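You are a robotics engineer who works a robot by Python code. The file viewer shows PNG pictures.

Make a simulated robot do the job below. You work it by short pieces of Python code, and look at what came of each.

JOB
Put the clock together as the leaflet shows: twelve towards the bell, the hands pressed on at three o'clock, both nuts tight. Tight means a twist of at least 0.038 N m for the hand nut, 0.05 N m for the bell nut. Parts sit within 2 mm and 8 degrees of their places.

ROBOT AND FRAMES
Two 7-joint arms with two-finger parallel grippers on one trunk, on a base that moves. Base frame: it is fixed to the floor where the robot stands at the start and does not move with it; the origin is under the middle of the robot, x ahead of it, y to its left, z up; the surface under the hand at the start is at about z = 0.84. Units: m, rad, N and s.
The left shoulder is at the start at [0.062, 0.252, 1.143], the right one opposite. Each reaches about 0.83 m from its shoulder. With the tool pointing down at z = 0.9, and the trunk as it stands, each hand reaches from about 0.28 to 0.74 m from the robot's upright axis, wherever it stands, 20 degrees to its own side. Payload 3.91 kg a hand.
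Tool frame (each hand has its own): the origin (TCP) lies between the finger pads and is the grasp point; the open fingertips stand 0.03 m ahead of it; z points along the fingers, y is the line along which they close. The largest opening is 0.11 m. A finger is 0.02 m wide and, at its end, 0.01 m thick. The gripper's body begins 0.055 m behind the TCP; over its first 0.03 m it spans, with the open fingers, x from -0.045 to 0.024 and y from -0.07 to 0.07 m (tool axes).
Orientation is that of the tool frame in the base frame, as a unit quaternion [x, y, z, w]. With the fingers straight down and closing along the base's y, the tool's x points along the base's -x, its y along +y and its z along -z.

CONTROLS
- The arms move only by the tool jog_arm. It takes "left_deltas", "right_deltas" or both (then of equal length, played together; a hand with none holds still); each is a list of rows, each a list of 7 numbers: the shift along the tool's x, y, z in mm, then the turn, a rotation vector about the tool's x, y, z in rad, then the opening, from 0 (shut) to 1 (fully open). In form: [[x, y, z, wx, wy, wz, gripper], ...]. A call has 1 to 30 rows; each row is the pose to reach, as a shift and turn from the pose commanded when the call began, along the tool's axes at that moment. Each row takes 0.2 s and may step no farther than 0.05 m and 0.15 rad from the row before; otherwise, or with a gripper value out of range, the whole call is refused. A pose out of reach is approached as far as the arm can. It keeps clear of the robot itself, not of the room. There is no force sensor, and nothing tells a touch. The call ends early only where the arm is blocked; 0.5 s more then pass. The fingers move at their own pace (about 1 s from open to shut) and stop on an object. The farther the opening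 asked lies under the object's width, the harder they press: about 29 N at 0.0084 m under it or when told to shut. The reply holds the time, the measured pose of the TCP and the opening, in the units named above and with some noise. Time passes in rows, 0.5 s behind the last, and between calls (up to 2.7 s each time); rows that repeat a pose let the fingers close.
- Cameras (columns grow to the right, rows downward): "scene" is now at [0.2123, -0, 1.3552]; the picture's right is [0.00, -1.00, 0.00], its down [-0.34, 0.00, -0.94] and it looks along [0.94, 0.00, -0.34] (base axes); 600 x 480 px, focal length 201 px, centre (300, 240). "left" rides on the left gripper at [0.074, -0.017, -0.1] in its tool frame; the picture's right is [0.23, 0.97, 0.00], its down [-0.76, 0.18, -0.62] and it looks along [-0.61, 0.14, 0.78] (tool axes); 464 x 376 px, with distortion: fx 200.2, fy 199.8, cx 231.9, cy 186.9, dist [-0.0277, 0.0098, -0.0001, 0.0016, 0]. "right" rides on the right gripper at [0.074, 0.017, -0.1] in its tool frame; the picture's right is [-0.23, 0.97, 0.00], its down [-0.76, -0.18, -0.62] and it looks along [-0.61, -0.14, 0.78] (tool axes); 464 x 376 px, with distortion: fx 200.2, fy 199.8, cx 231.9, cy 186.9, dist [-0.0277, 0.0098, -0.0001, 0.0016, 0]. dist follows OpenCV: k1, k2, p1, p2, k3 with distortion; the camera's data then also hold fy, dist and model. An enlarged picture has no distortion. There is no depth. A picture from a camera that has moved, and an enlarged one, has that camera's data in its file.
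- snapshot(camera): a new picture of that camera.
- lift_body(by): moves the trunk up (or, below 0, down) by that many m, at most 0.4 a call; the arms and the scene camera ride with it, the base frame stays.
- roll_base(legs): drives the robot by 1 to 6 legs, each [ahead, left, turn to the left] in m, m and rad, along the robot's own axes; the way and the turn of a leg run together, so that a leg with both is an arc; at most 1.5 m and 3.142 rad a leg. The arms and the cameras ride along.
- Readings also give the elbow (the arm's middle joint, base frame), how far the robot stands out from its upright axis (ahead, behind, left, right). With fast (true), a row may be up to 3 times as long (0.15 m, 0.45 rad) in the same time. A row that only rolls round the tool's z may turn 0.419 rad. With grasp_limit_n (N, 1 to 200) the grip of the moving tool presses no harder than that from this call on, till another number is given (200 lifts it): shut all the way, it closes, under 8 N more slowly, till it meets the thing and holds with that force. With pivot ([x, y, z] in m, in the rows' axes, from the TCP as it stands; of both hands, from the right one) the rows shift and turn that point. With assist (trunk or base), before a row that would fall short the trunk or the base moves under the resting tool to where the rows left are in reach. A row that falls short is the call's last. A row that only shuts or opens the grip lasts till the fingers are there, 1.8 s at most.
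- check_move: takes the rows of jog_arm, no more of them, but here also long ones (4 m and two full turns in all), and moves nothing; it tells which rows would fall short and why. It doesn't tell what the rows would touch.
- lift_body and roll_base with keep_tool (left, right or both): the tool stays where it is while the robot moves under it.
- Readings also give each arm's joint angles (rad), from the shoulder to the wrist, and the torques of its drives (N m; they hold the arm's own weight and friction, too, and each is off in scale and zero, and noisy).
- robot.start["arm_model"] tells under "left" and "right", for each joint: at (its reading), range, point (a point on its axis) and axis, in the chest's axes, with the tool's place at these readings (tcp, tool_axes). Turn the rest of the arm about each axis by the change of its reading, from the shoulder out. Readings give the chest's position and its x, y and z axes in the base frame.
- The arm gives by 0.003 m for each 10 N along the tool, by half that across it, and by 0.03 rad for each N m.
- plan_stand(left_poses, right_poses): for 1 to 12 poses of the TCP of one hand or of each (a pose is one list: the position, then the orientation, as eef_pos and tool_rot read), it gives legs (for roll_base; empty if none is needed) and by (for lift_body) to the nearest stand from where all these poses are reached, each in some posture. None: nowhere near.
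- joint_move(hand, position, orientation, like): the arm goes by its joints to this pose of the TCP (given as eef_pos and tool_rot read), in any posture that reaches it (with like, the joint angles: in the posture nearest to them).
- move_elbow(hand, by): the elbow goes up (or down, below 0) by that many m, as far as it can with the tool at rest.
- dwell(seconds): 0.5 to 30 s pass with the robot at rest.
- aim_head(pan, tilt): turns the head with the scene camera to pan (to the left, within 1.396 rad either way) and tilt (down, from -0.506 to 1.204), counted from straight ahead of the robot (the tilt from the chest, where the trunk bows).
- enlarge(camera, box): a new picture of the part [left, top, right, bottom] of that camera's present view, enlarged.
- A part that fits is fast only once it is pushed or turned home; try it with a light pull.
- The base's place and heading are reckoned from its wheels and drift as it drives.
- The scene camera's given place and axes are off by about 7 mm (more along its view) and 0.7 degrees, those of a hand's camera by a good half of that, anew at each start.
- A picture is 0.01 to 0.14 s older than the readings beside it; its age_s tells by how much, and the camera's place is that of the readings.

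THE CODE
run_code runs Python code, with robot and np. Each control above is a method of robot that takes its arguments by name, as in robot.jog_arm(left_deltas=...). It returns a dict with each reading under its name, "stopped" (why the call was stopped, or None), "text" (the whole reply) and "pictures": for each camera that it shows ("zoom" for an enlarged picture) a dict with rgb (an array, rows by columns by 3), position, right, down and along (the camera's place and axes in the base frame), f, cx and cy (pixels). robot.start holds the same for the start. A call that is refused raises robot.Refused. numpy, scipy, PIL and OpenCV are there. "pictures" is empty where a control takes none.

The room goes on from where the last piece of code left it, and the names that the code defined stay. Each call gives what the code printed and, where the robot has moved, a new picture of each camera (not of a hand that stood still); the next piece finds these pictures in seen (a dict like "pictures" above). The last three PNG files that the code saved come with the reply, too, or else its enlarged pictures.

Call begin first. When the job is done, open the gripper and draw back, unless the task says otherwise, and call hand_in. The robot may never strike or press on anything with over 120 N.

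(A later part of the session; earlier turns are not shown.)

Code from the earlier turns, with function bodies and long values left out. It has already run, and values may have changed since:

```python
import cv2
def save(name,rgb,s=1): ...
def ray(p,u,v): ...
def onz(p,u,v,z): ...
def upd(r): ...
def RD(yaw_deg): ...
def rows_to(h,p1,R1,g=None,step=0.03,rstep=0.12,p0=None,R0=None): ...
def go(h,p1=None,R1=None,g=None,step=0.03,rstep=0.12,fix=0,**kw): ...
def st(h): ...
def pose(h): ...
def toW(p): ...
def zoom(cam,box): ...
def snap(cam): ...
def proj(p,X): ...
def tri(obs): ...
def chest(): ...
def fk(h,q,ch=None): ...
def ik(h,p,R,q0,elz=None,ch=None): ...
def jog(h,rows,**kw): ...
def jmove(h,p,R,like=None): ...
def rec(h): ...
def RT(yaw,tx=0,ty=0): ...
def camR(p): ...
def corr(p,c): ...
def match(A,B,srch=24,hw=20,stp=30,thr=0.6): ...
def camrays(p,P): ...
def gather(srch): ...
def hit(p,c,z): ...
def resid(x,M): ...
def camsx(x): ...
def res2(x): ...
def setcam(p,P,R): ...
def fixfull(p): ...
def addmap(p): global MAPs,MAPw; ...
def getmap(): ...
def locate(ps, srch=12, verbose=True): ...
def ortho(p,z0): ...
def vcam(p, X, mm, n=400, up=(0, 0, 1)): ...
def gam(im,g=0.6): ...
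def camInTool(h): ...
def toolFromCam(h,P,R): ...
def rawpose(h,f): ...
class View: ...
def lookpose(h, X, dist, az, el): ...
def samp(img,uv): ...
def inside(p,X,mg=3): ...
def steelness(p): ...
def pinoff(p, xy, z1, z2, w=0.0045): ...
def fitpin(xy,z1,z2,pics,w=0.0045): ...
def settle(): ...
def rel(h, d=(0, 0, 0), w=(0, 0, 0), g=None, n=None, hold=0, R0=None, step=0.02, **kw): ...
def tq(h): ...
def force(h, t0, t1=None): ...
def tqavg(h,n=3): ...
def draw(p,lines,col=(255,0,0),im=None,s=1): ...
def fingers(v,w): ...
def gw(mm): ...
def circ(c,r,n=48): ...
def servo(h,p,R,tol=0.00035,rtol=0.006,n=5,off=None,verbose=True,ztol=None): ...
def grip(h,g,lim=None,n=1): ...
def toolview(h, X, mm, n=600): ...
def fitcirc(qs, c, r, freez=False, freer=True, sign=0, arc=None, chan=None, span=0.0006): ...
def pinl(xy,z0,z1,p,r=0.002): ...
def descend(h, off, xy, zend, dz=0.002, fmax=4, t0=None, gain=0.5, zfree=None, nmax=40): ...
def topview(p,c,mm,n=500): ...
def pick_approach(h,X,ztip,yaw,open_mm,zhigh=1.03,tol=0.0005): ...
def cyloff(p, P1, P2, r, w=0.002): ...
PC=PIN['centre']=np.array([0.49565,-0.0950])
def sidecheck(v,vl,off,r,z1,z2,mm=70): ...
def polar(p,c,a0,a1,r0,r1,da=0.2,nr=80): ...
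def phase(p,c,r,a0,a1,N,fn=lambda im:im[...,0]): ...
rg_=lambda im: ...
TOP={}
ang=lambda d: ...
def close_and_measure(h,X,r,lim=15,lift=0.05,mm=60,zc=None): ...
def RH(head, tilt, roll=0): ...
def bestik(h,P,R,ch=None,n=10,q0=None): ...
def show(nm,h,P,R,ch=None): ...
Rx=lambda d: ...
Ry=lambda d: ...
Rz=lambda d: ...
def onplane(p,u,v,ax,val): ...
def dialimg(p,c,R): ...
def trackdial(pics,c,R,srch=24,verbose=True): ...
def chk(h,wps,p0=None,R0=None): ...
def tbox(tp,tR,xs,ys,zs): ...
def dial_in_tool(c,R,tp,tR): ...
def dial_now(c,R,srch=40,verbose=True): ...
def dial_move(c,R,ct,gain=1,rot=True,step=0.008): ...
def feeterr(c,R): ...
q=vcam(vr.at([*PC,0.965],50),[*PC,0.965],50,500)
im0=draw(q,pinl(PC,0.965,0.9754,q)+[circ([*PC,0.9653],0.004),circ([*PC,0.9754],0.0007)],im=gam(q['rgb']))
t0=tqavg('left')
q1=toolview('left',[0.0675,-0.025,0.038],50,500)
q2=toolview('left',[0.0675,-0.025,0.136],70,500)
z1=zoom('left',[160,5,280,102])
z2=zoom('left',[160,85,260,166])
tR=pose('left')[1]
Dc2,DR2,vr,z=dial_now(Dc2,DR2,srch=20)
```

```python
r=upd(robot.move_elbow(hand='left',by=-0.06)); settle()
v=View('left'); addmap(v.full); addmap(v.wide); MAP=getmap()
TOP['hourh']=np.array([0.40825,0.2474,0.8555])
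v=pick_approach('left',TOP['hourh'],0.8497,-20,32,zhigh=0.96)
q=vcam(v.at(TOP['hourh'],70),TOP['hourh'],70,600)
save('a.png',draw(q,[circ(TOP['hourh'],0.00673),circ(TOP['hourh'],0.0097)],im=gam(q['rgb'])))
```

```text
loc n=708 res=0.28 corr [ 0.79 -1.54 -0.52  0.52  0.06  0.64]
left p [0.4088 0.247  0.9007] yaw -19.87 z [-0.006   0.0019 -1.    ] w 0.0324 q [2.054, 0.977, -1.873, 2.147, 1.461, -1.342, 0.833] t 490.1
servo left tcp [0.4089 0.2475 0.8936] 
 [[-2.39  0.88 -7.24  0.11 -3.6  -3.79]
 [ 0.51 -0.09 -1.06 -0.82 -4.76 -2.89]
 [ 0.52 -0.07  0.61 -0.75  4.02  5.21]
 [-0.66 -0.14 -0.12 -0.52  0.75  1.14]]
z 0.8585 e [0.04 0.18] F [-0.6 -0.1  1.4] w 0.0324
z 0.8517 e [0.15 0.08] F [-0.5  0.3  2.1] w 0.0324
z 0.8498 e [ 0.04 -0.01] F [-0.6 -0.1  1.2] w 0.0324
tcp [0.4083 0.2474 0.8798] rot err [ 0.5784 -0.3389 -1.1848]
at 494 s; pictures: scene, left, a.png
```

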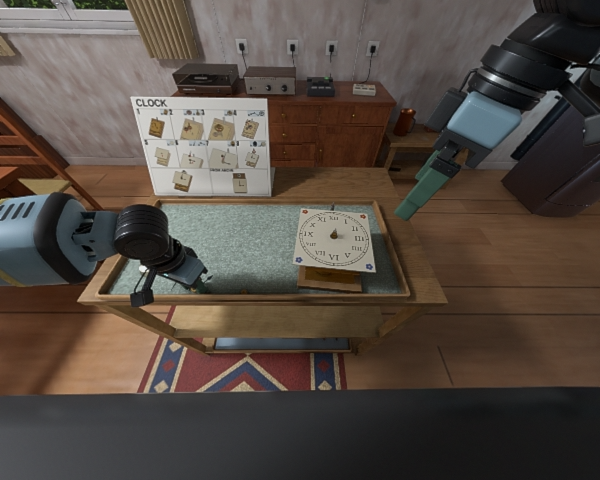

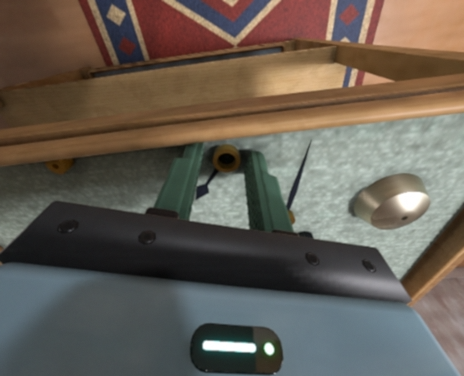

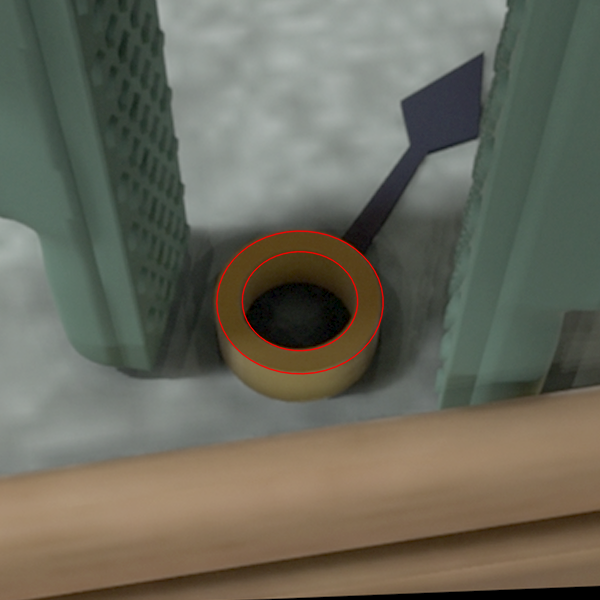

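```python
vp,c2,r2,zb,q=close_and_measure('left',TOP['hourh'],0.0068,lim=24,mm=50)
c3,r3=fitcirc([q],c2,0.0097,arc=(-45,45),freer=False)
im1=draw(q,[circ(c2,r2),circ(c2,0.0097)],im=gam(q['rgb']))
OFF=np.array([c2[0],c2[1],zb]); YAW=-20.07+(-96.9+39.93)
p,R=lookpose('right',[*PC,0.962],0.31,90,68); r=go('right',p,R)
r=go('left',[0.45,0.2,1.05],RD(-40)); r=go('left',[*PC,1.05],RD(YAW)); r=go('left',[*PC,1.02],RD(YAW),step=0.012); st('left'); settle()
v=View('left'); vr=View('right'); B=v.tp+v.tR.apply(OFF); print(B)
q2=vcam(v.at(B-[0,0,0.01],60),B-[0,0,0.01],60,700)
save('a.png',np.hstack([im1,draw(q2,[circ([*PC,0.9754],0.0007),circ([*PC,0.9653],0.004),circ([*PC,0.956],0.0065)],im=gam(q2['rgb']))]))
```

```text
width 0.0182
  loc n=103 res=0.40 corr [ 1.25 -1.24 -0.02 -0.24  0.52  1.8 ]
pred [0.0001 0.     0.024 ] 0.03148042128865369
width 0.0182
circle [-0.34 -1.02 23.98] r 6.96 res 0.020
circle [-0.45 -1.08 23.98] r 9.70 res 0.014
left p [ 0.4962 -0.0955  1.0196] yaw -76.97 z [ 0.0009  0.0018 -1.    ] w 0.0182 q [2.121, -0.093, -1.641, 1.201, 1.726, -1.545, -0.056] t 504.7
  loc n=162 res=0.22 corr [ 1.07  0.46  1.02  1.15 -0.36  0.09]
  loc n=176 res=0.59 corr [-1.11  4.74 -0.2   0.28 -2.82 -0.77]
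[ 0.4954 -0.0951  0.9884]
at 505 s; pictures: scene, right, left, a.png
```

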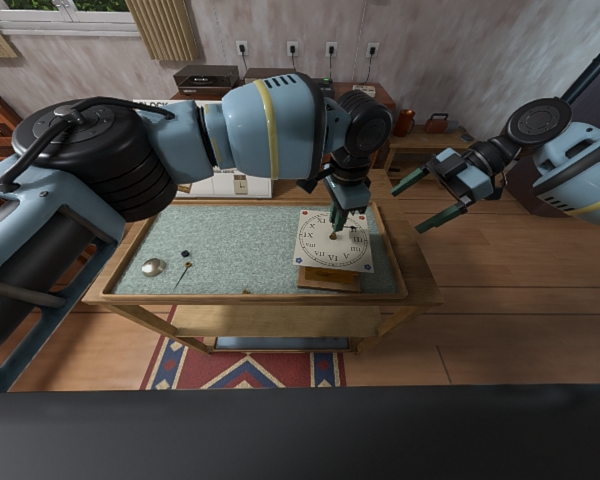

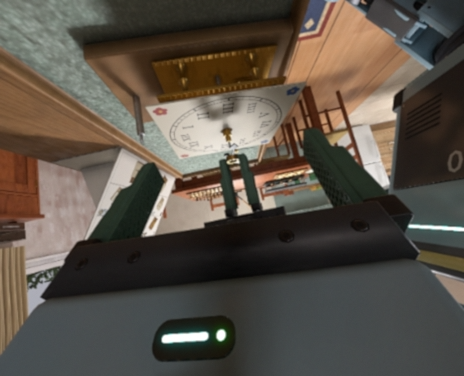

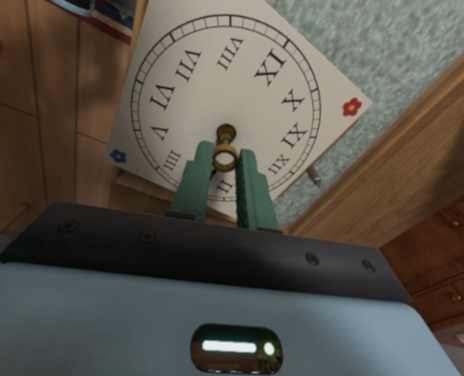

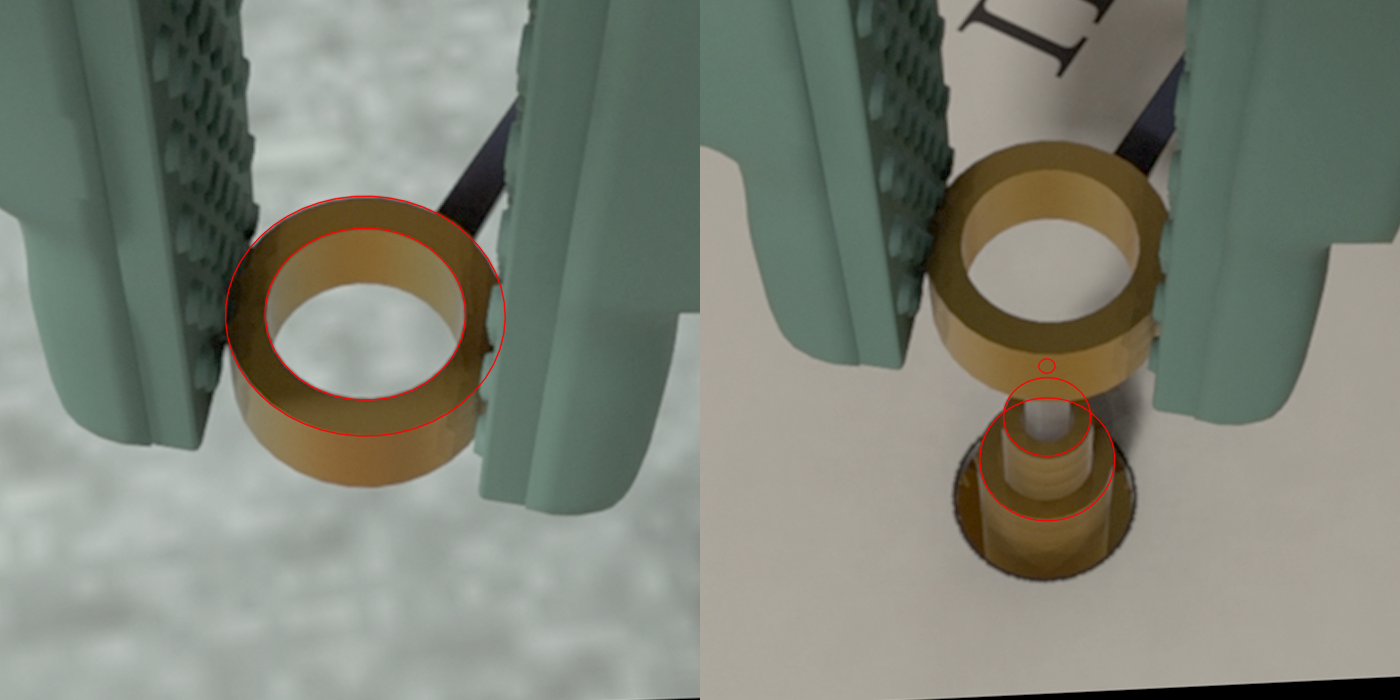

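```python
OFF=np.array([-0.00038,-0.00103,zb])
v,t0=descend('left',OFF,PC,0.959,dz=0.005,gain=0.6,fmax=3)
v=servo('left',[*PC,0.958],RD(YAW),off=OFF,tol=0.0003,n=6,ztol=0.0008)
B=v.tp+v.tR.apply(OFF); vr=View('right'); u3=Rz(-96.9).apply([1,0,0])
X=B+u3*0.02; qr=vcam(vr.at(X,70),X,70,700); q2=vcam(v.at(B,50),B,50,700)
print(np.degrees((v.tR*RD(YAW).inv()).as_rotvec()))
save('a.png',np.hstack([draw(qr,[np.array([B,B+u3*0.0513])+[0,0,0.0007],circ(B,0.0097),circ([*PC,0.956],0.0065)],im=gam(qr['rgb'])),draw(q2,[circ([*PC,0.9653],0.004),circ(B+[0,0,0.0075],0.00696)],im=gam(q2['rgb']))]))
```

```text
z 0.9836 e [-0.24 -0.22] F [-0.1  0.4  0.2] w 0.0182
z 0.9790 e [ 0.31 -0.25] F [-0.1  0.2  0.9] w 0.0182
z 0.9738 e [ 0.38 -0.15] F [-0.2  0.5  0.5] w 0.0182
z 0.9689 e [ 0.58 -0.15] F [0.2 0.6 0.5] w 0.0182
z 0.9638 e [-0.41  0.51] F [-0.   0.6 -0. ] w 0.0182
z 0.9596 e [-0.47 -0.28] F [ 0.1  0.7 -0.1] w 0.0182
z 0.9585 e [ 0.18 -0.43] F [ 0.2 -0.  -0.1] w 0.0182
servo left tcp [ 0.4964 -0.0941  0.9892] 
 [[-0.15  0.41 -0.49 -1.58  2.2   0.58]
 [-0.15  0.29 -0.91 -1.42  2.52  0.47]
 [-0.15 -0.78  0.09 -1.22  2.41  0.57]
 [ 0.49 -0.04  0.06 -1.72  1.76 -0.06]
 [-0.27  0.24  0.13 -1.62  1.95 -0.26]
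 [-0.03  0.36  0.27 -1.63  2.45  0.45]
 [ 0.11 -0.36  0.29 -1.65  2.53  0.77]]
  loc n=186 res=0.57 corr [-0.79  4.52 -0.28  0.72 -2.11 -0.57]
[ 0.0946 -0.145  -0.0444]
at 514 s; pictures: scene, left, a.png
```

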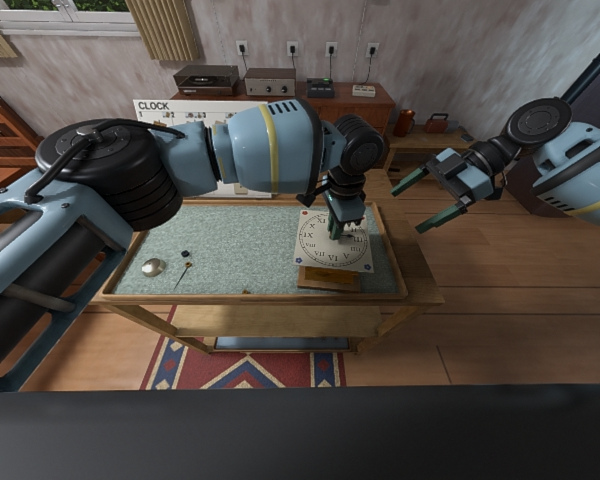

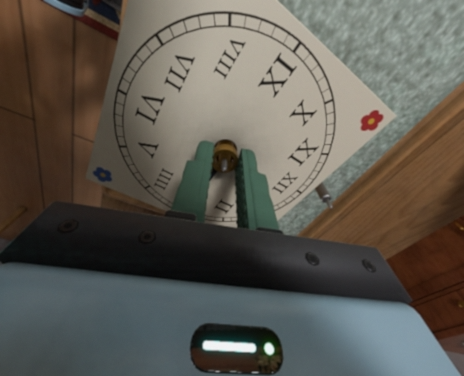

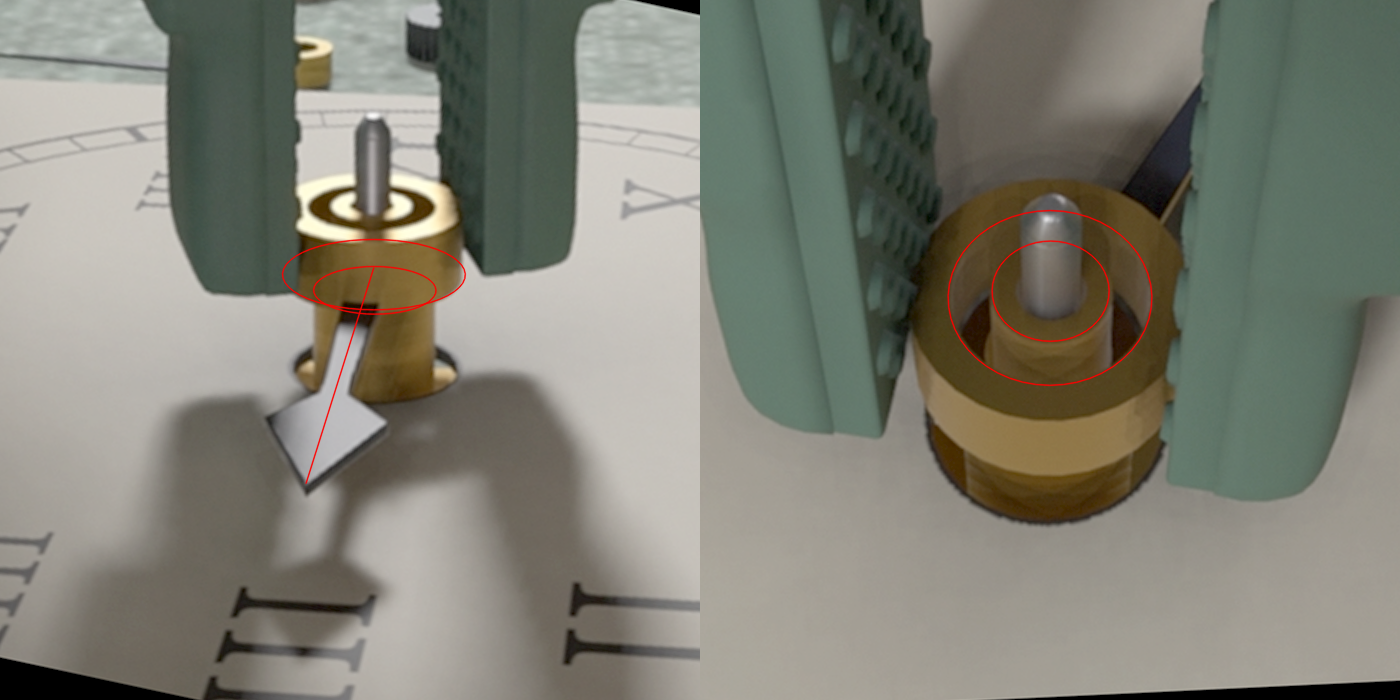

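```python
t0=tqavg('left')
v,t0=descend('left',OFF,PC,0.9473,dz=0.001,zfree=0.9562,gain=0.4,t0=t0,fmax=6)
B=v.tp+v.tR.apply(OFF); vr=View('right'); qr=vcam(vr.at(B,50),B,50,600); q2=toolview('left',[0,0,0.028],50)
save('a.png',np.hstack([gam(qr['rgb']),draw(q2,[circ([OFF[0],OFF[1],c2[2]],0.00696)],im=gam(q2['rgb']))]))
```

```text
z 0.9569 e [-0.03  0.62] F [-0.1  0.1  0.3] w 0.0182
z 0.9558 e [ 0.12 -0.4 ] F [-0.5  0.   1.1] w 0.0182
z 0.9557 e [ 0.15 -0.41] F [ 0.2 -0.1 -0.4] w 0.0182
z 0.9546 e [ 0.21 -0.34] F [ 0.  -0.1  0.3] w 0.0182
z 0.9536 e [ 0.28 -0.38] F [0.2 0.1 0.3] w 0.0182
z 0.9524 e [ 0.39 -0.32] F [ 0.   0.1 -0.3] w 0.0182
z 0.9514 e [ 0.49 -0.45] F [-0.1 -0.2  0.1] w 0.0182
z 0.9502 e [ 0.36 -0.31] F [-0.3  0.1  0.9] w 0.0182
z 0.9492 e [ 0.09 -0.23] F [-0.7  0.1  0. ] w 0.0182
z 0.9493 e [ 0.09 -0.24] F [-0.1 -0.4  2.1] w 0.0182
z 0.9493 e [ 0.07 -0.23] F [ 0.1 -0.1  3.9] w 0.0182
z 0.9493 e [ 0.09 -0.22] F [-0.   0.3  6.1] w 0.0182
force
  loc n=187 res=0.58 corr [-0.82  4.68 -0.15  0.55 -1.73 -0.72]
at 521 s; pictures: scene, left, a.png
```

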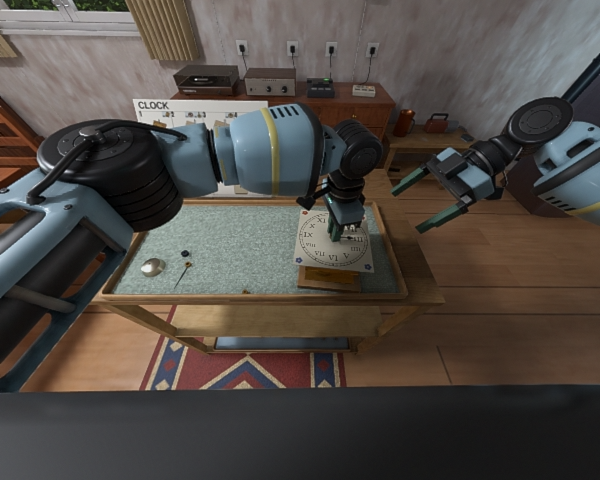

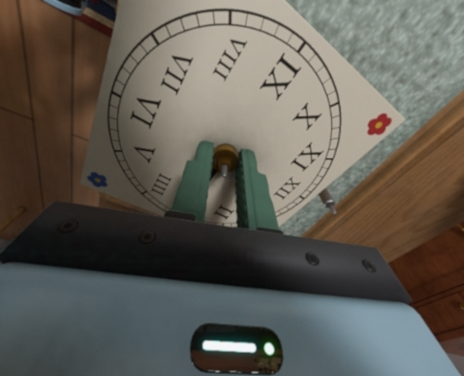

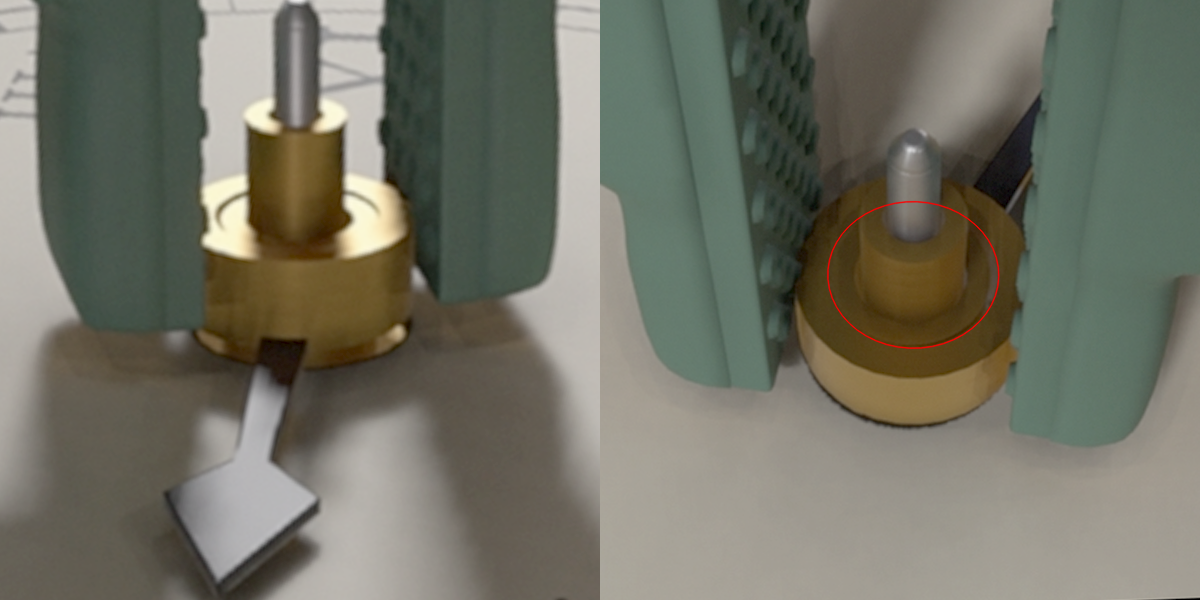

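```python
def press(h,off,t0,fmax,dz=0.001,n=14,zmin=0):
    z0=None
    for i in range(n):
        rel(h,[0,0,-dz],hold=1); v=View(h,verbose=False); F=force(h,t0); B=v.tp+v.tR.apply(off)
        print('z %.4f'%B[2],'e',((B[:2]-PC)*1000).round(2),'F',F.round(1))
        if F[2]>fmax or B[2]<zmin: break
    return v
v=press('left',OFF,t0,19,zmin=0.947)
B=v.tp+v.tR.apply(OFF); vr=View('right'); qr=vcam(vr.at(B,50),B,50,600); q2=toolview('left',[0,0,0.028],50)
save('a.png',np.hstack([gam(qr['rgb']),draw(q2,[circ([OFF[0],OFF[1],c2[2]],0.00696)],im=gam(q2['rgb']))]))
```

```text
z 0.9493 e [ 0.09 -0.23] F [-0.1  0.4  7.9]
z 0.9492 e [ 0.09 -0.24] F [-0.2  0.5 10.4]
z 0.9492 e [ 0.06 -0.23] F [-0.2  0.7 11.5]
z 0.9483 e [ 0.09 -0.32] F [-0.3  1.2 13.4]
z 0.9475 e [ 0.12 -0.41] F [-0.3  1.1 13.5]
z 0.9467 e [ 0.06 -0.35] F [-0.8  1.8 13.6]
  loc n=240 res=0.58 corr [ 0.45  4.75 -1.03 -2.01  1.43 -0.7 ]
at 525 s; pictures: scene, a.png
```

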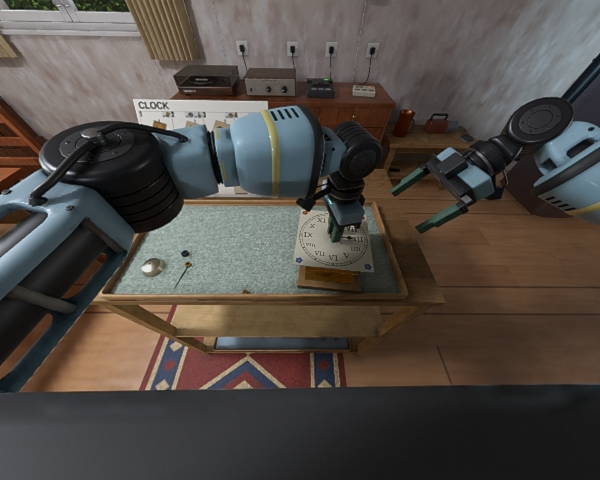

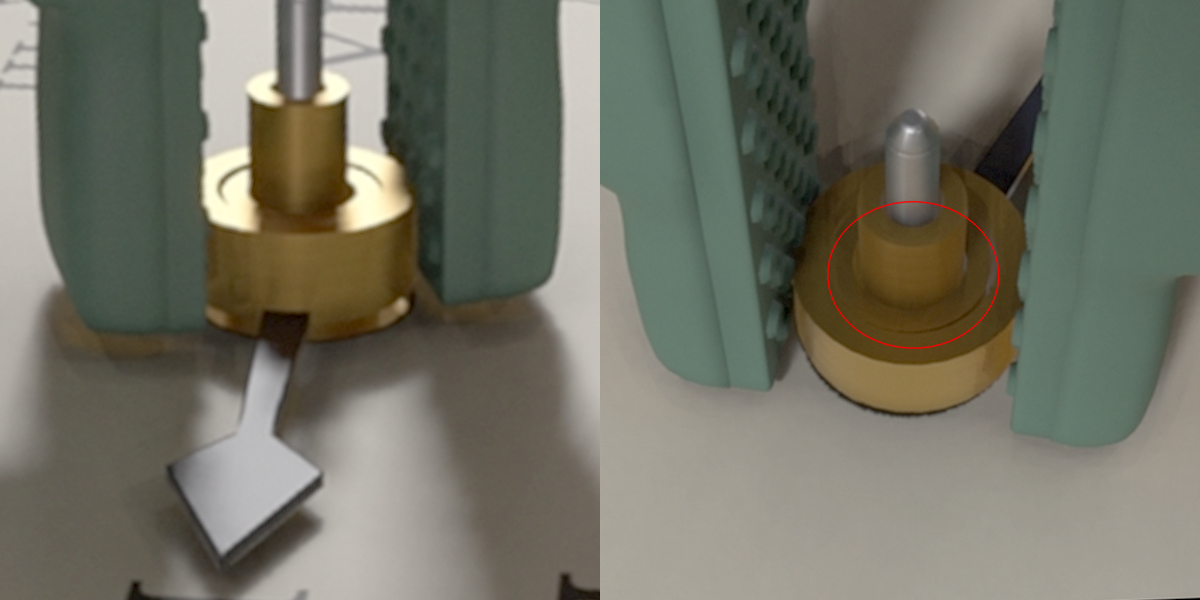

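```python
ims=[]
def side(X,mm=30,n=500):
    vr=View('right',verbose=False); return vcam(vr.at(X,mm),X,mm,n)
Xs=np.r_[PC,0.958]
for i in range(12):
    rel('left',[0,0,0.001],hold=1); v=View('left',verbose=False); F=force('left',t0); B=v.tp+v.tR.apply(OFF); print('z %.4f'%B[2],F.round(1))
    if i==3: ims.append(side(Xs))
    if B[2]>0.9479: break
ims.append(side(Xs))
save('a.png',np.hstack([draw(q,[circ([*PC,0.9653],0.004),circ([*PC,0.956],0.0065)],im=gam(q['rgb'])) for q in ims]),1.4)
```

```text
z 0.9464 [-0.1  0.9 11.3]
z 0.9464 [-0.1  0.7 10.2]
z 0.9464 [0.2 0.7 7.4]
z 0.9464 [-0.1  0.4  6.2]
z 0.9465 [-0.1  0.4  3.9]
z 0.9464 [-0.3  0.   2.9]
z 0.9465 [ 0.2 -0.   0.5]
z 0.9465 [ 0.  -0.1 -1.7]
z 0.9488 [ 0.2 -0.5 -0.4]
at 529 s; pictures: scene, a.png
```

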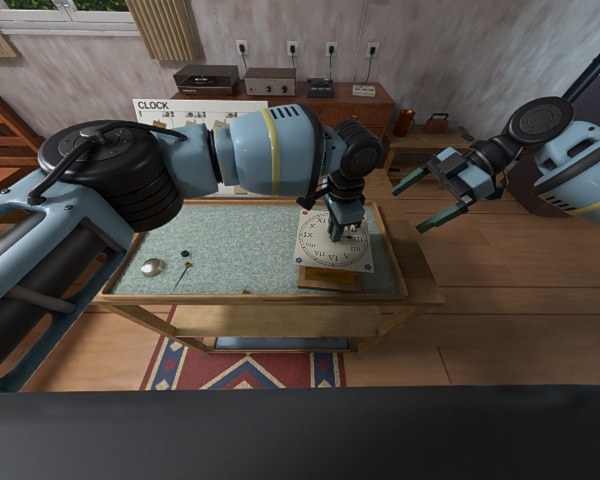

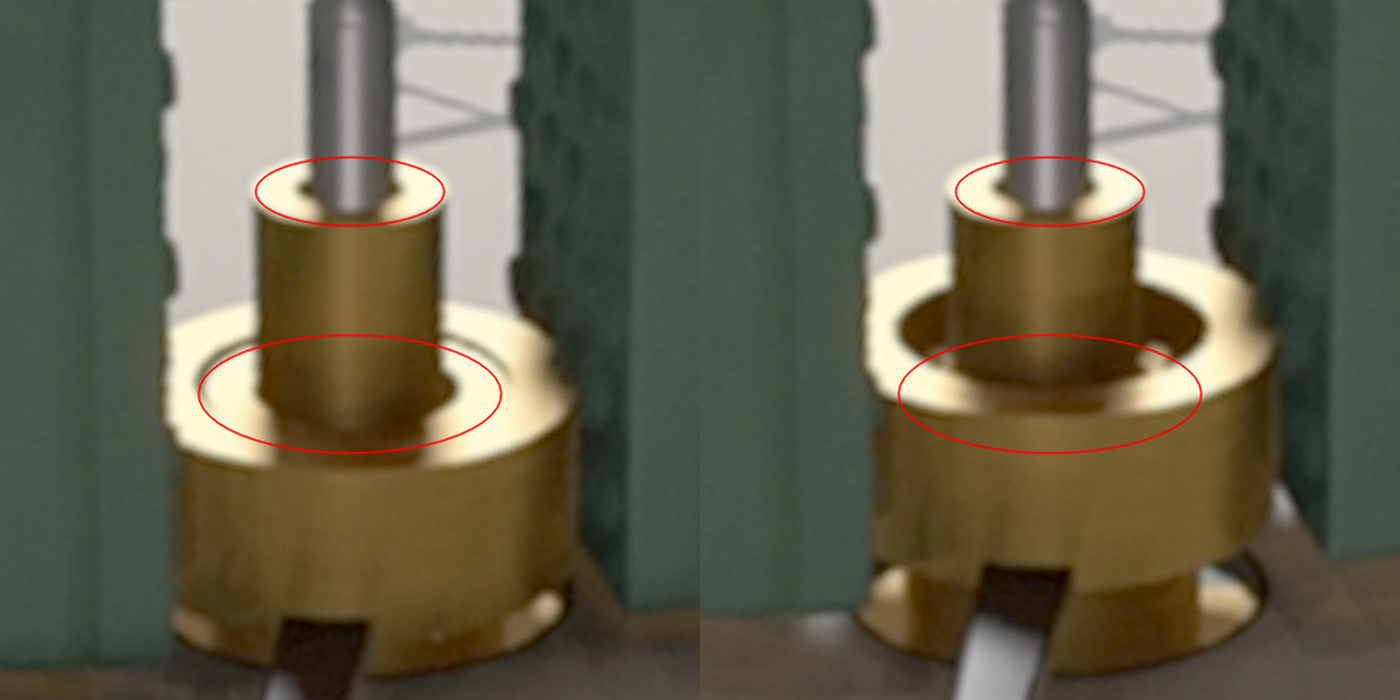

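```python
rel('left',[0,0,-0.0032],n=3,hold=1); v=View('left',verbose=False); print(v.tp+v.tR.apply(OFF),force('left',t0))
grip('left',gw(27)); rel('left',[0,0,0.014],step=0.005); grip('left',gw(14.6),n=4)
TIP=np.array([0,-0.001,0.03])
v=servo('left',[*PC,0.9595],RD(YAW),off=TIP,tol=0.0004,n=5,ztol=0.001); t0=tqavg('left')
im0=side(Xs,40)
v=press('left',TIP,t0,26,dz=0.0015,n=16,zmin=0.953)
im1=side(Xs,40)
save('a.png',np.hstack([draw(q,[circ([*PC,0.9653],0.004),circ([*PC,0.9493],0.0097)],im=gam(q['rgb'])) for q in (im0,im1)]),1.4)
```

```text
[ 0.4957 -0.0953  0.9457] [-0.6013  0.353   0.9415]
width 0.0275
width 0.0145
servo left tcp [ 0.4964 -0.0951  0.9898] 
 [[-0.37 -0.52 -1.62 -1.29  3.17  0.26]
 [ 0.3  -0.4  -0.62 -1.42  2.35 -0.12]
 [ 0.15  0.31 -0.3  -1.31  2.77  0.03]]
z 0.9578 e [-0.22 -0.61] F [-0.4  0.3  0.5]
z 0.9565 e [-0.21 -0.56] F [-0.4  0.6  1.8]
z 0.9552 e [-0.13 -0.64] F [ 0.1  0.  -0.4]
z 0.9549 e [-0.25 -0.71] F [-0.2  0.7  3.9]
z 0.9550 e [-0.27 -0.72] F [0.1 0.6 6.4]
z 0.9549 e [-0.27 -0.71] F [0.2 0.9 8.1]
z 0.9549 e [-0.23 -0.74] F [-0.1  1.3 11.5]
z 0.9549 e [-0.26 -0.75] F [-0.2  1.6 14.3]
z 0.9549 e [-0.25 -0.72] F [-0.9  2.3 18.2]
z 0.9549 e [-0.25 -0.71] F [-0.4  2.3 19.3]
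z 0.9548 e [-0.24 -0.75] F [-1.2  3.4 23.3]
z 0.9548 e [-0.25 -0.73] F [-0.7  3.1 24.3]
z 0.9548 e [-0.25 -0.76] F [-0.9  2.9 26.6]
at 542 s; pictures: scene, left, a.png
```

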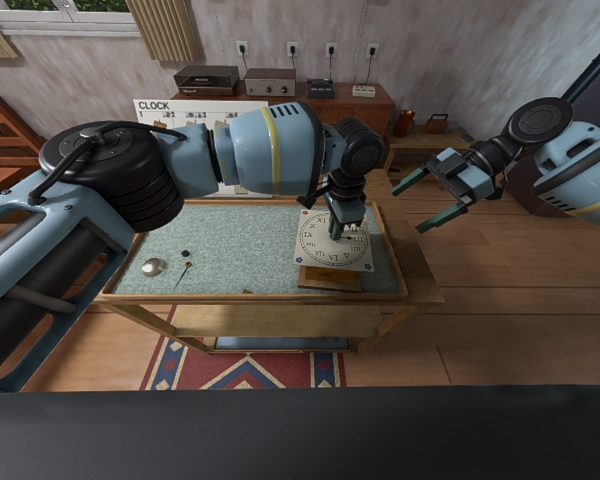

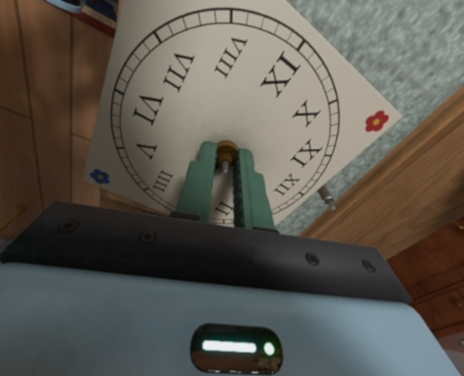

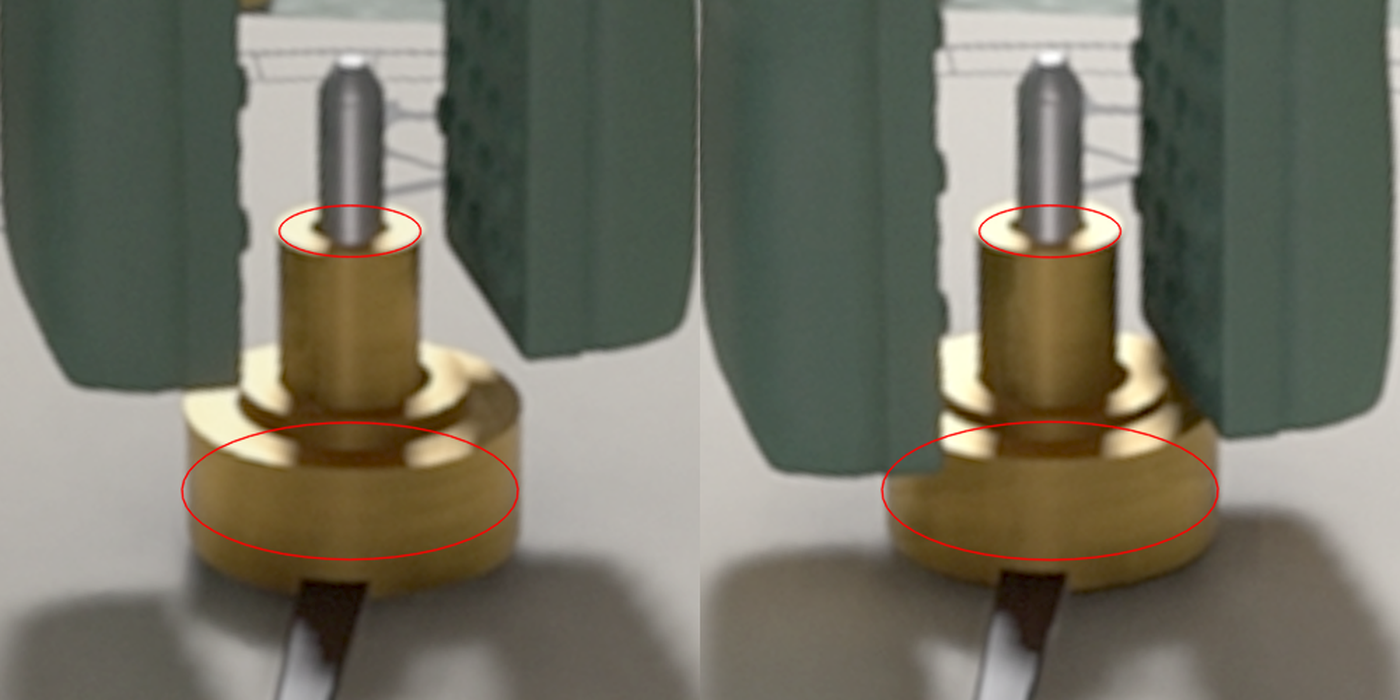

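```python
rel('left',[0,0,0.018],step=0.004); grip('left',gw(28),n=3)
imA=side(Xs,40)
v=servo('left',[*PC,0.957],RD(YAW),off=TIP,tol=0.0004,n=4,ztol=0.001); t0=tqavg('left')
v,_=descend('left',TIP,PC,0.9495,dz=0.004,t0=t0,fmax=3)
grip('left',0,15); settle(); imB=side(Xs,40); v=View('left',verbose=False); z0=v.tp[2]; t0=tqavg('left')
for i in range(6):
    rel('left',[0,0,0.0007],hold=1); v=View('left',verbose=False); F=force('left',t0); print('dz %.2f'%((v.tp[2]-z0)*1000),F.round(1))
    if v.tp[2]-z0>0.001 or F[2]<-5: break
imC=side(Xs,40)
save('a.png',np.hstack([draw(q,[circ([*PC,0.9653],0.004),circ([*PC,0.956],0.0065),circ([*PC,0.9468],0.0097)],im=gam(q['rgb'])) for q in (imA,imB,imC)]),1.2)
```

```text
width 0.0284
servo left tcp [ 0.4966 -0.0948  0.9872] 
 [[-0.08  0.01 -0.22 -1.43  3.45 -0.07]]
z 0.9534 e [0.17 0.01] F [-0.1  0.3  0.8] w 0.0284
z 0.9500 e [ 0.07 -0.09] F [ 0.3 -0.5  0.1] w 0.0284
z 0.9495 e [1.01 0.07] F [-0.4  0.5  0.6] w 0.0284
width 0.0188
dz 0.12 [ 0.2 -0.3 -4.5]
dz 1.36 [-0.3  0.7  0.9]
at 553 s; pictures: scene, left, a.png
```

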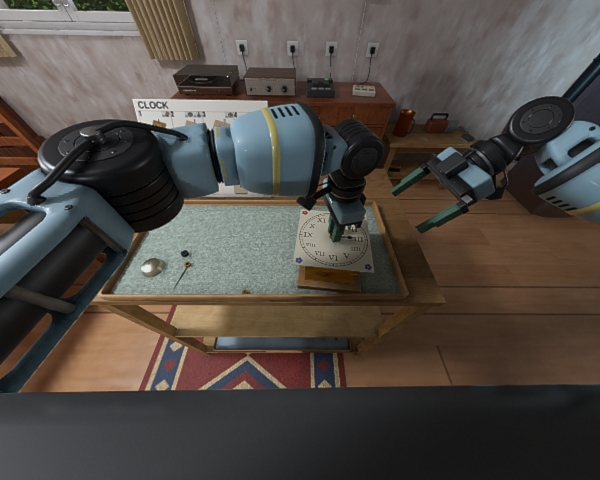

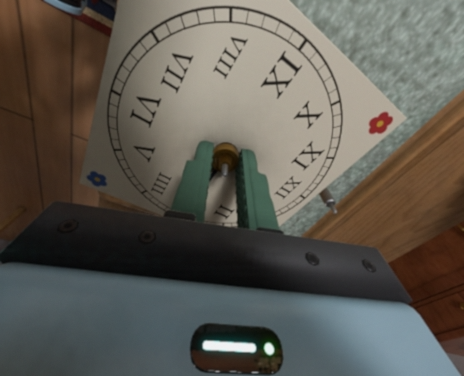

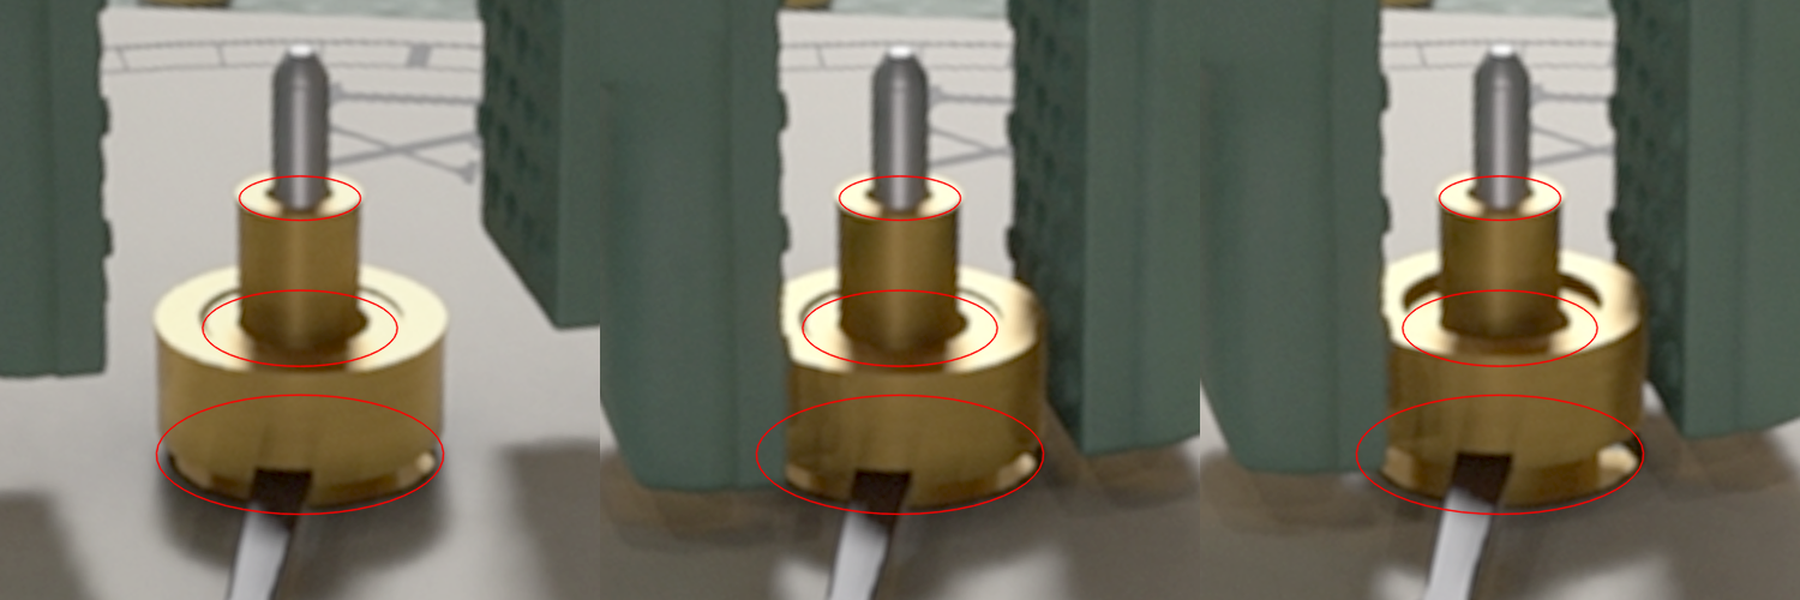

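```python
hubtop0=0.9493+0.0075; zt=z0-hubtop0; zb=z0-0.9493; print(zt,zb)
rel('left',[0,0,0.008],step=0.002,hold=2); grip('left',0,24,n=2)
q=toolview('left',[0,0,zt+0.003],50,700); c2,r2=fitcirc([q],[0.0,-0.001,zt],0.00696,span=0.001); c3,_=fitcirc([q],c2,0.0097,arc=(-45,45),freer=False)
OFF=np.array([c2[0],c2[1],zb]); upd(robot.dwell(seconds=3))
v=servo('left',[*PC,0.9578],RD(YAW),off=OFF,tol=0.00033,n=6,ztol=0.0009); t0=tqavg('left')
v,t0=descend('left',OFF,PC,0.9474,dz=0.001,zfree=0.9562,gain=0.4,t0=t0,fmax=9.5)
im=side(Xs,40)
save('a.png',np.hstack([cv2.resize(draw(q,[circ(c2,r2),circ(c2,0.0097)],im=gam(q['rgb'])),(500,500)),draw(im,[circ([*PC,0.956],0.0065),circ([*PC,0.9468],0.0097)],im=gam(im['rgb']))]),1.3)
```

```text
0.022280126959140167 0.02978012695914012
width 0.0184
circle [ 0.75 -0.95 22.28] r 6.87 res 0.039
circle [ 0.75 -0.96 22.28] r 9.70 res 0.015
servo left tcp [ 0.4963 -0.0958  0.9876] 
 [[ 0.55 -0.62 -0.99 -1.15  2.85 -0.56]
 [-0.55  0.15 -0.13 -0.86  2.05 -1.09]
 [-0.45  0.35  0.11 -0.85  2.87 -0.36]
 [ 0.58 -0.52  0.23 -1.19  2.83 -0.04]
 [-0.64  0.04 -0.2  -1.29  2.44 -1.36]
 [ 0.45  0.37  0.08 -1.23  2.15 -0.27]
 [ 0.41  0.27 -0.06 -1.    2.42 -0.61]]
z 0.9570 e [0.26 0.48] F [-0.3  0.1  0.7] w 0.0184
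z 0.9557 e [-0.09  0.05] F [-0.1  0.1  0.3] w 0.0184
z 0.9556 e [-0.05  0.02] F [ 0.4 -0.1 -0.4] w 0.0184
z 0.9546 e [-0.02 -0.01] F [-0.3  0.5  0.7] w 0.0184
z 0.9529 e [-0.01  0.03] F [-0.1 -0.1  0.4] w 0.0184
z 0.9520 e [-0.09  0.03] F [-0.2  0.3  0.9] w 0.0184
z 0.9509 e [-0.03  0.03] F [-0.2  0.4  0.2] w 0.0184
z 0.9495 e [0.   0.09] F [ 0.8 -0.2 -1.6] w 0.0184
z 0.9491 e [0.08 0.03] F [-0.1  0.   0.5] w 0.0184
z 0.9483 e [-0.02  0.03] F [0.2 0.2 1.9] w 0.0184
z 0.9491 e [ 0.07 -0.14] F [-0.6  0.5  5.1] w 0.0184
z 0.9491 e [ 0.12 -0.13] F [-0.2  0.9  6.8] w 0.0181
z 0.9490 e [ 0.11 -0.14] F [-0.8  1.4  9. ] w 0.0181
z 0.9491 e [ 0.1  -0.15] F [-0.   1.   9.8] w 0.0181
force
at 569 s; pictures: scene, a.png
```

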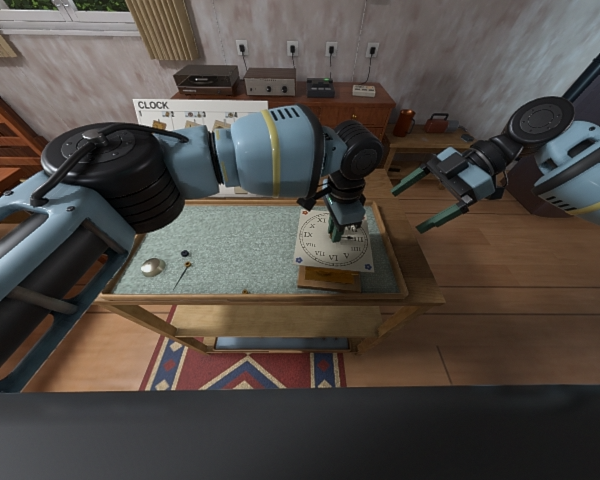

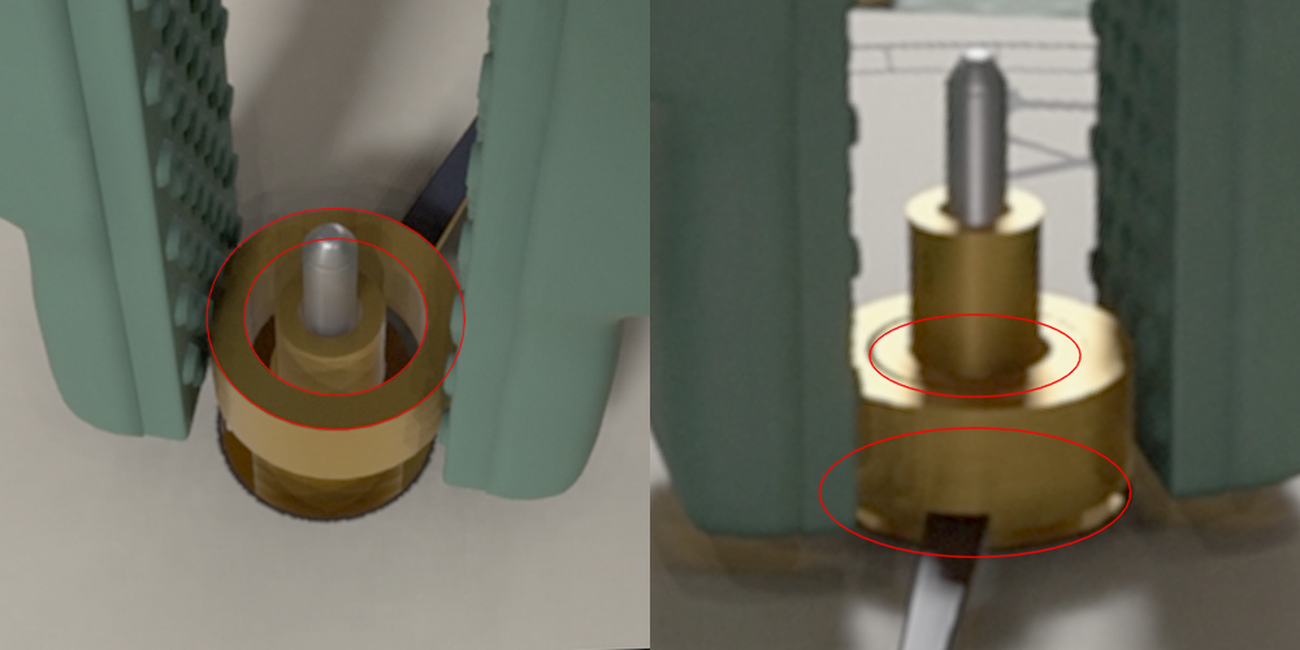

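```python
rel('left',[0,0,0.003],n=2,hold=1); print(force('left',t0)); grip('left',gw(30),n=2); rel('left',[0,0,0.04],step=0.008); rel('left',[0,0,0.04]); upd(robot.dwell(seconds=2))
im=side(Xs,40)
r=go('left',[*PC,1.06],RD(-60),g=gw(80)); settle(); v=View('left'); z=v.at([*PC,0.949],200)
Dc3,DR3=trackdial([z],Dc2,DR2)
tv=topview(z,[*PC,0.95],200,700)
save('a.png',np.hstack([cv2.resize(draw(im,[circ([*PC,0.956],0.0065),circ([*PC,0.9468],0.0097)],im=gam(im['rgb'])),(700,700)),tv]))
```

```text
[-0.0953  0.6178  4.181 ]
width 0.0301
  loc n=300 res=0.25 corr [ 1.09  0.77 -1.22 -1.27 -0.54 -1.13]
dial n=20 res=0.005 c [ 0.496  -0.0952  0.947 ] XII -7.07 normal [ 0.0004 -0.0003  1.    ]
at 577 s; pictures: scene, left, a.png
```

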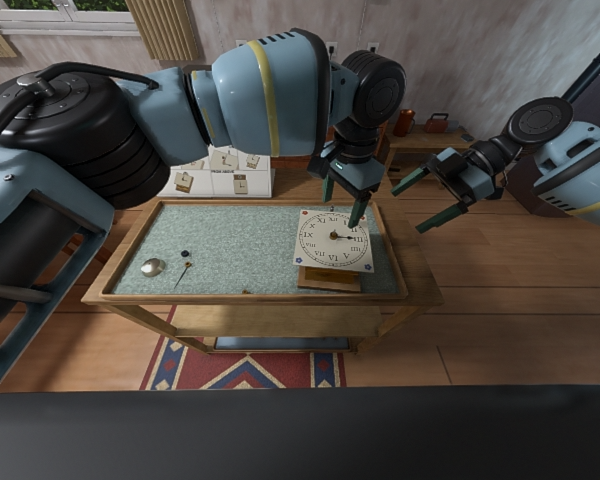

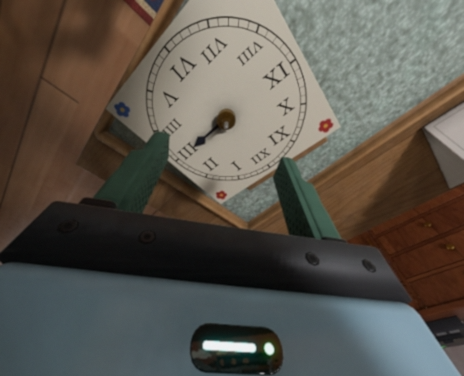

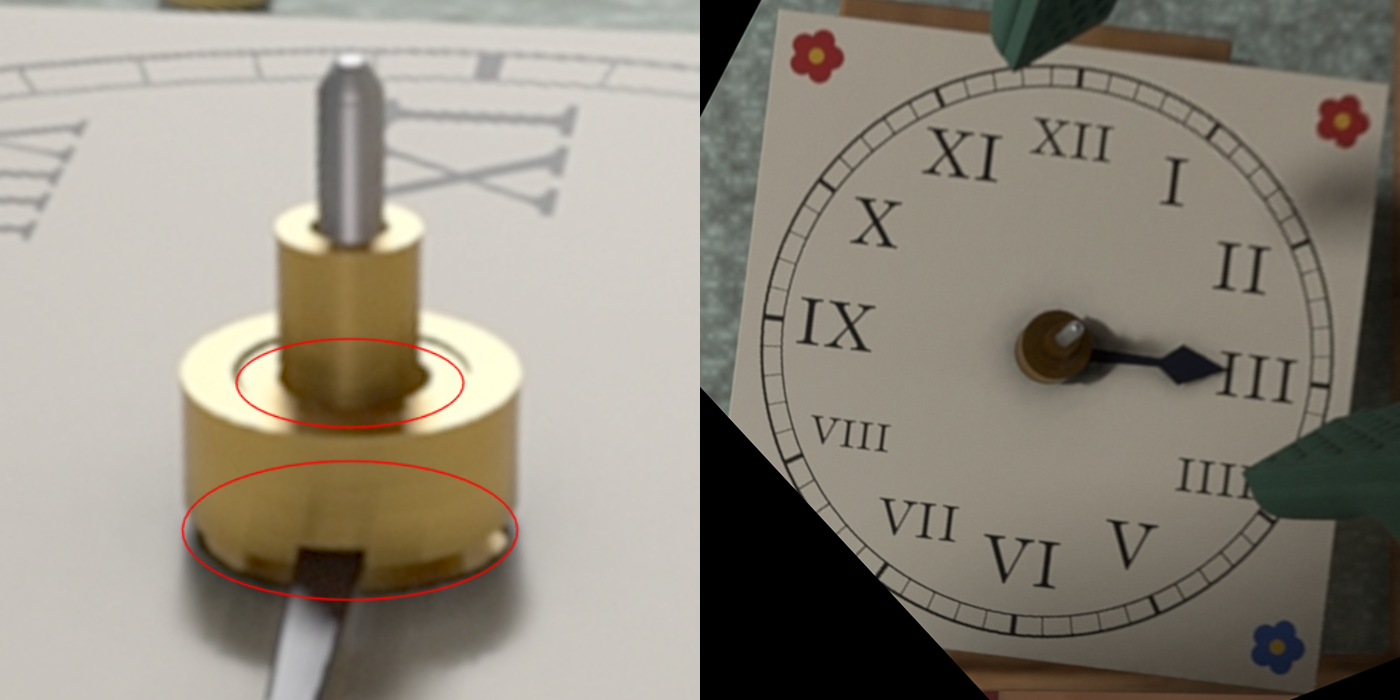

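```python
r=go('left',[*PC,1.03],RD(-97),g=gw(70)); settle()
def dial_rel():
    vr=View('right',verbose=False); z=vr.at([*PC,0.947],200); c,R=trackdial([z],Dc3,DR3,srch=12,verbose=False)
    zz=vr.at([*PC,0.962],40); l,o,w=cyloff(zz,[*PC,0.959],[*PC,0.963],0.004)
    print('dial',(c*1000).round(2),'XII %.3f'%ang(R.apply([1,0,0])),R.apply([0,0,1]),'tube off %.2f'%(o*1000))
dial_rel()
r=go('left',[*PC,0.985],RD(-97),step=0.01); t0=tqavg('left'); v,_=descend('left',TIP,PC,0.9485,dz=0.003,t0=t0,fmax=3)
v=press('left',TIP,t0,13,dz=0.0015,n=10,zmin=0.944)
rel('left',[0,0,0.05],step=0.008); settle(); dial_rel()
save('a.png',gam(side(Xs,60)['rgb']))
```

```text
dial [496.16 -94.9  946.76] XII -7.045 [-0.0001 -0.0005  1.    ] tube off -0.10
z 0.9529 e [-0.5  0.5] F [-0.   0.3  0.8] w 0.0705
z 0.9488 e [-0.67 -0.28] F [ 0.1 -0.   0.5] w 0.0705
z 0.9486 e [0.44 0.15] F [0.3 0.1 0. ] w 0.0705
z 0.9475 e [0.34 0.01] F [-0.2  0.7  1.3]
z 0.9464 e [0.36 0.07] F [0.1 0.4 2.4]
z 0.9464 e [0.32 0.04] F [0.5 0.2 4.6]
z 0.9463 e [0.28 0.04] F [-0.1  0.9  9. ]
z 0.9463 e [0.11 0.1 ] F [ 1.6  1.1 10.4]
z 0.9463 e [ 0.08 -0.01] F [-0.5  1.6 15. ]
dial [496.03 -94.89 946.82] XII -7.050 [-0.0002 -0.0005  1.    ] tube off 0.04
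at 588 s; pictures: scene, left, a.png
```

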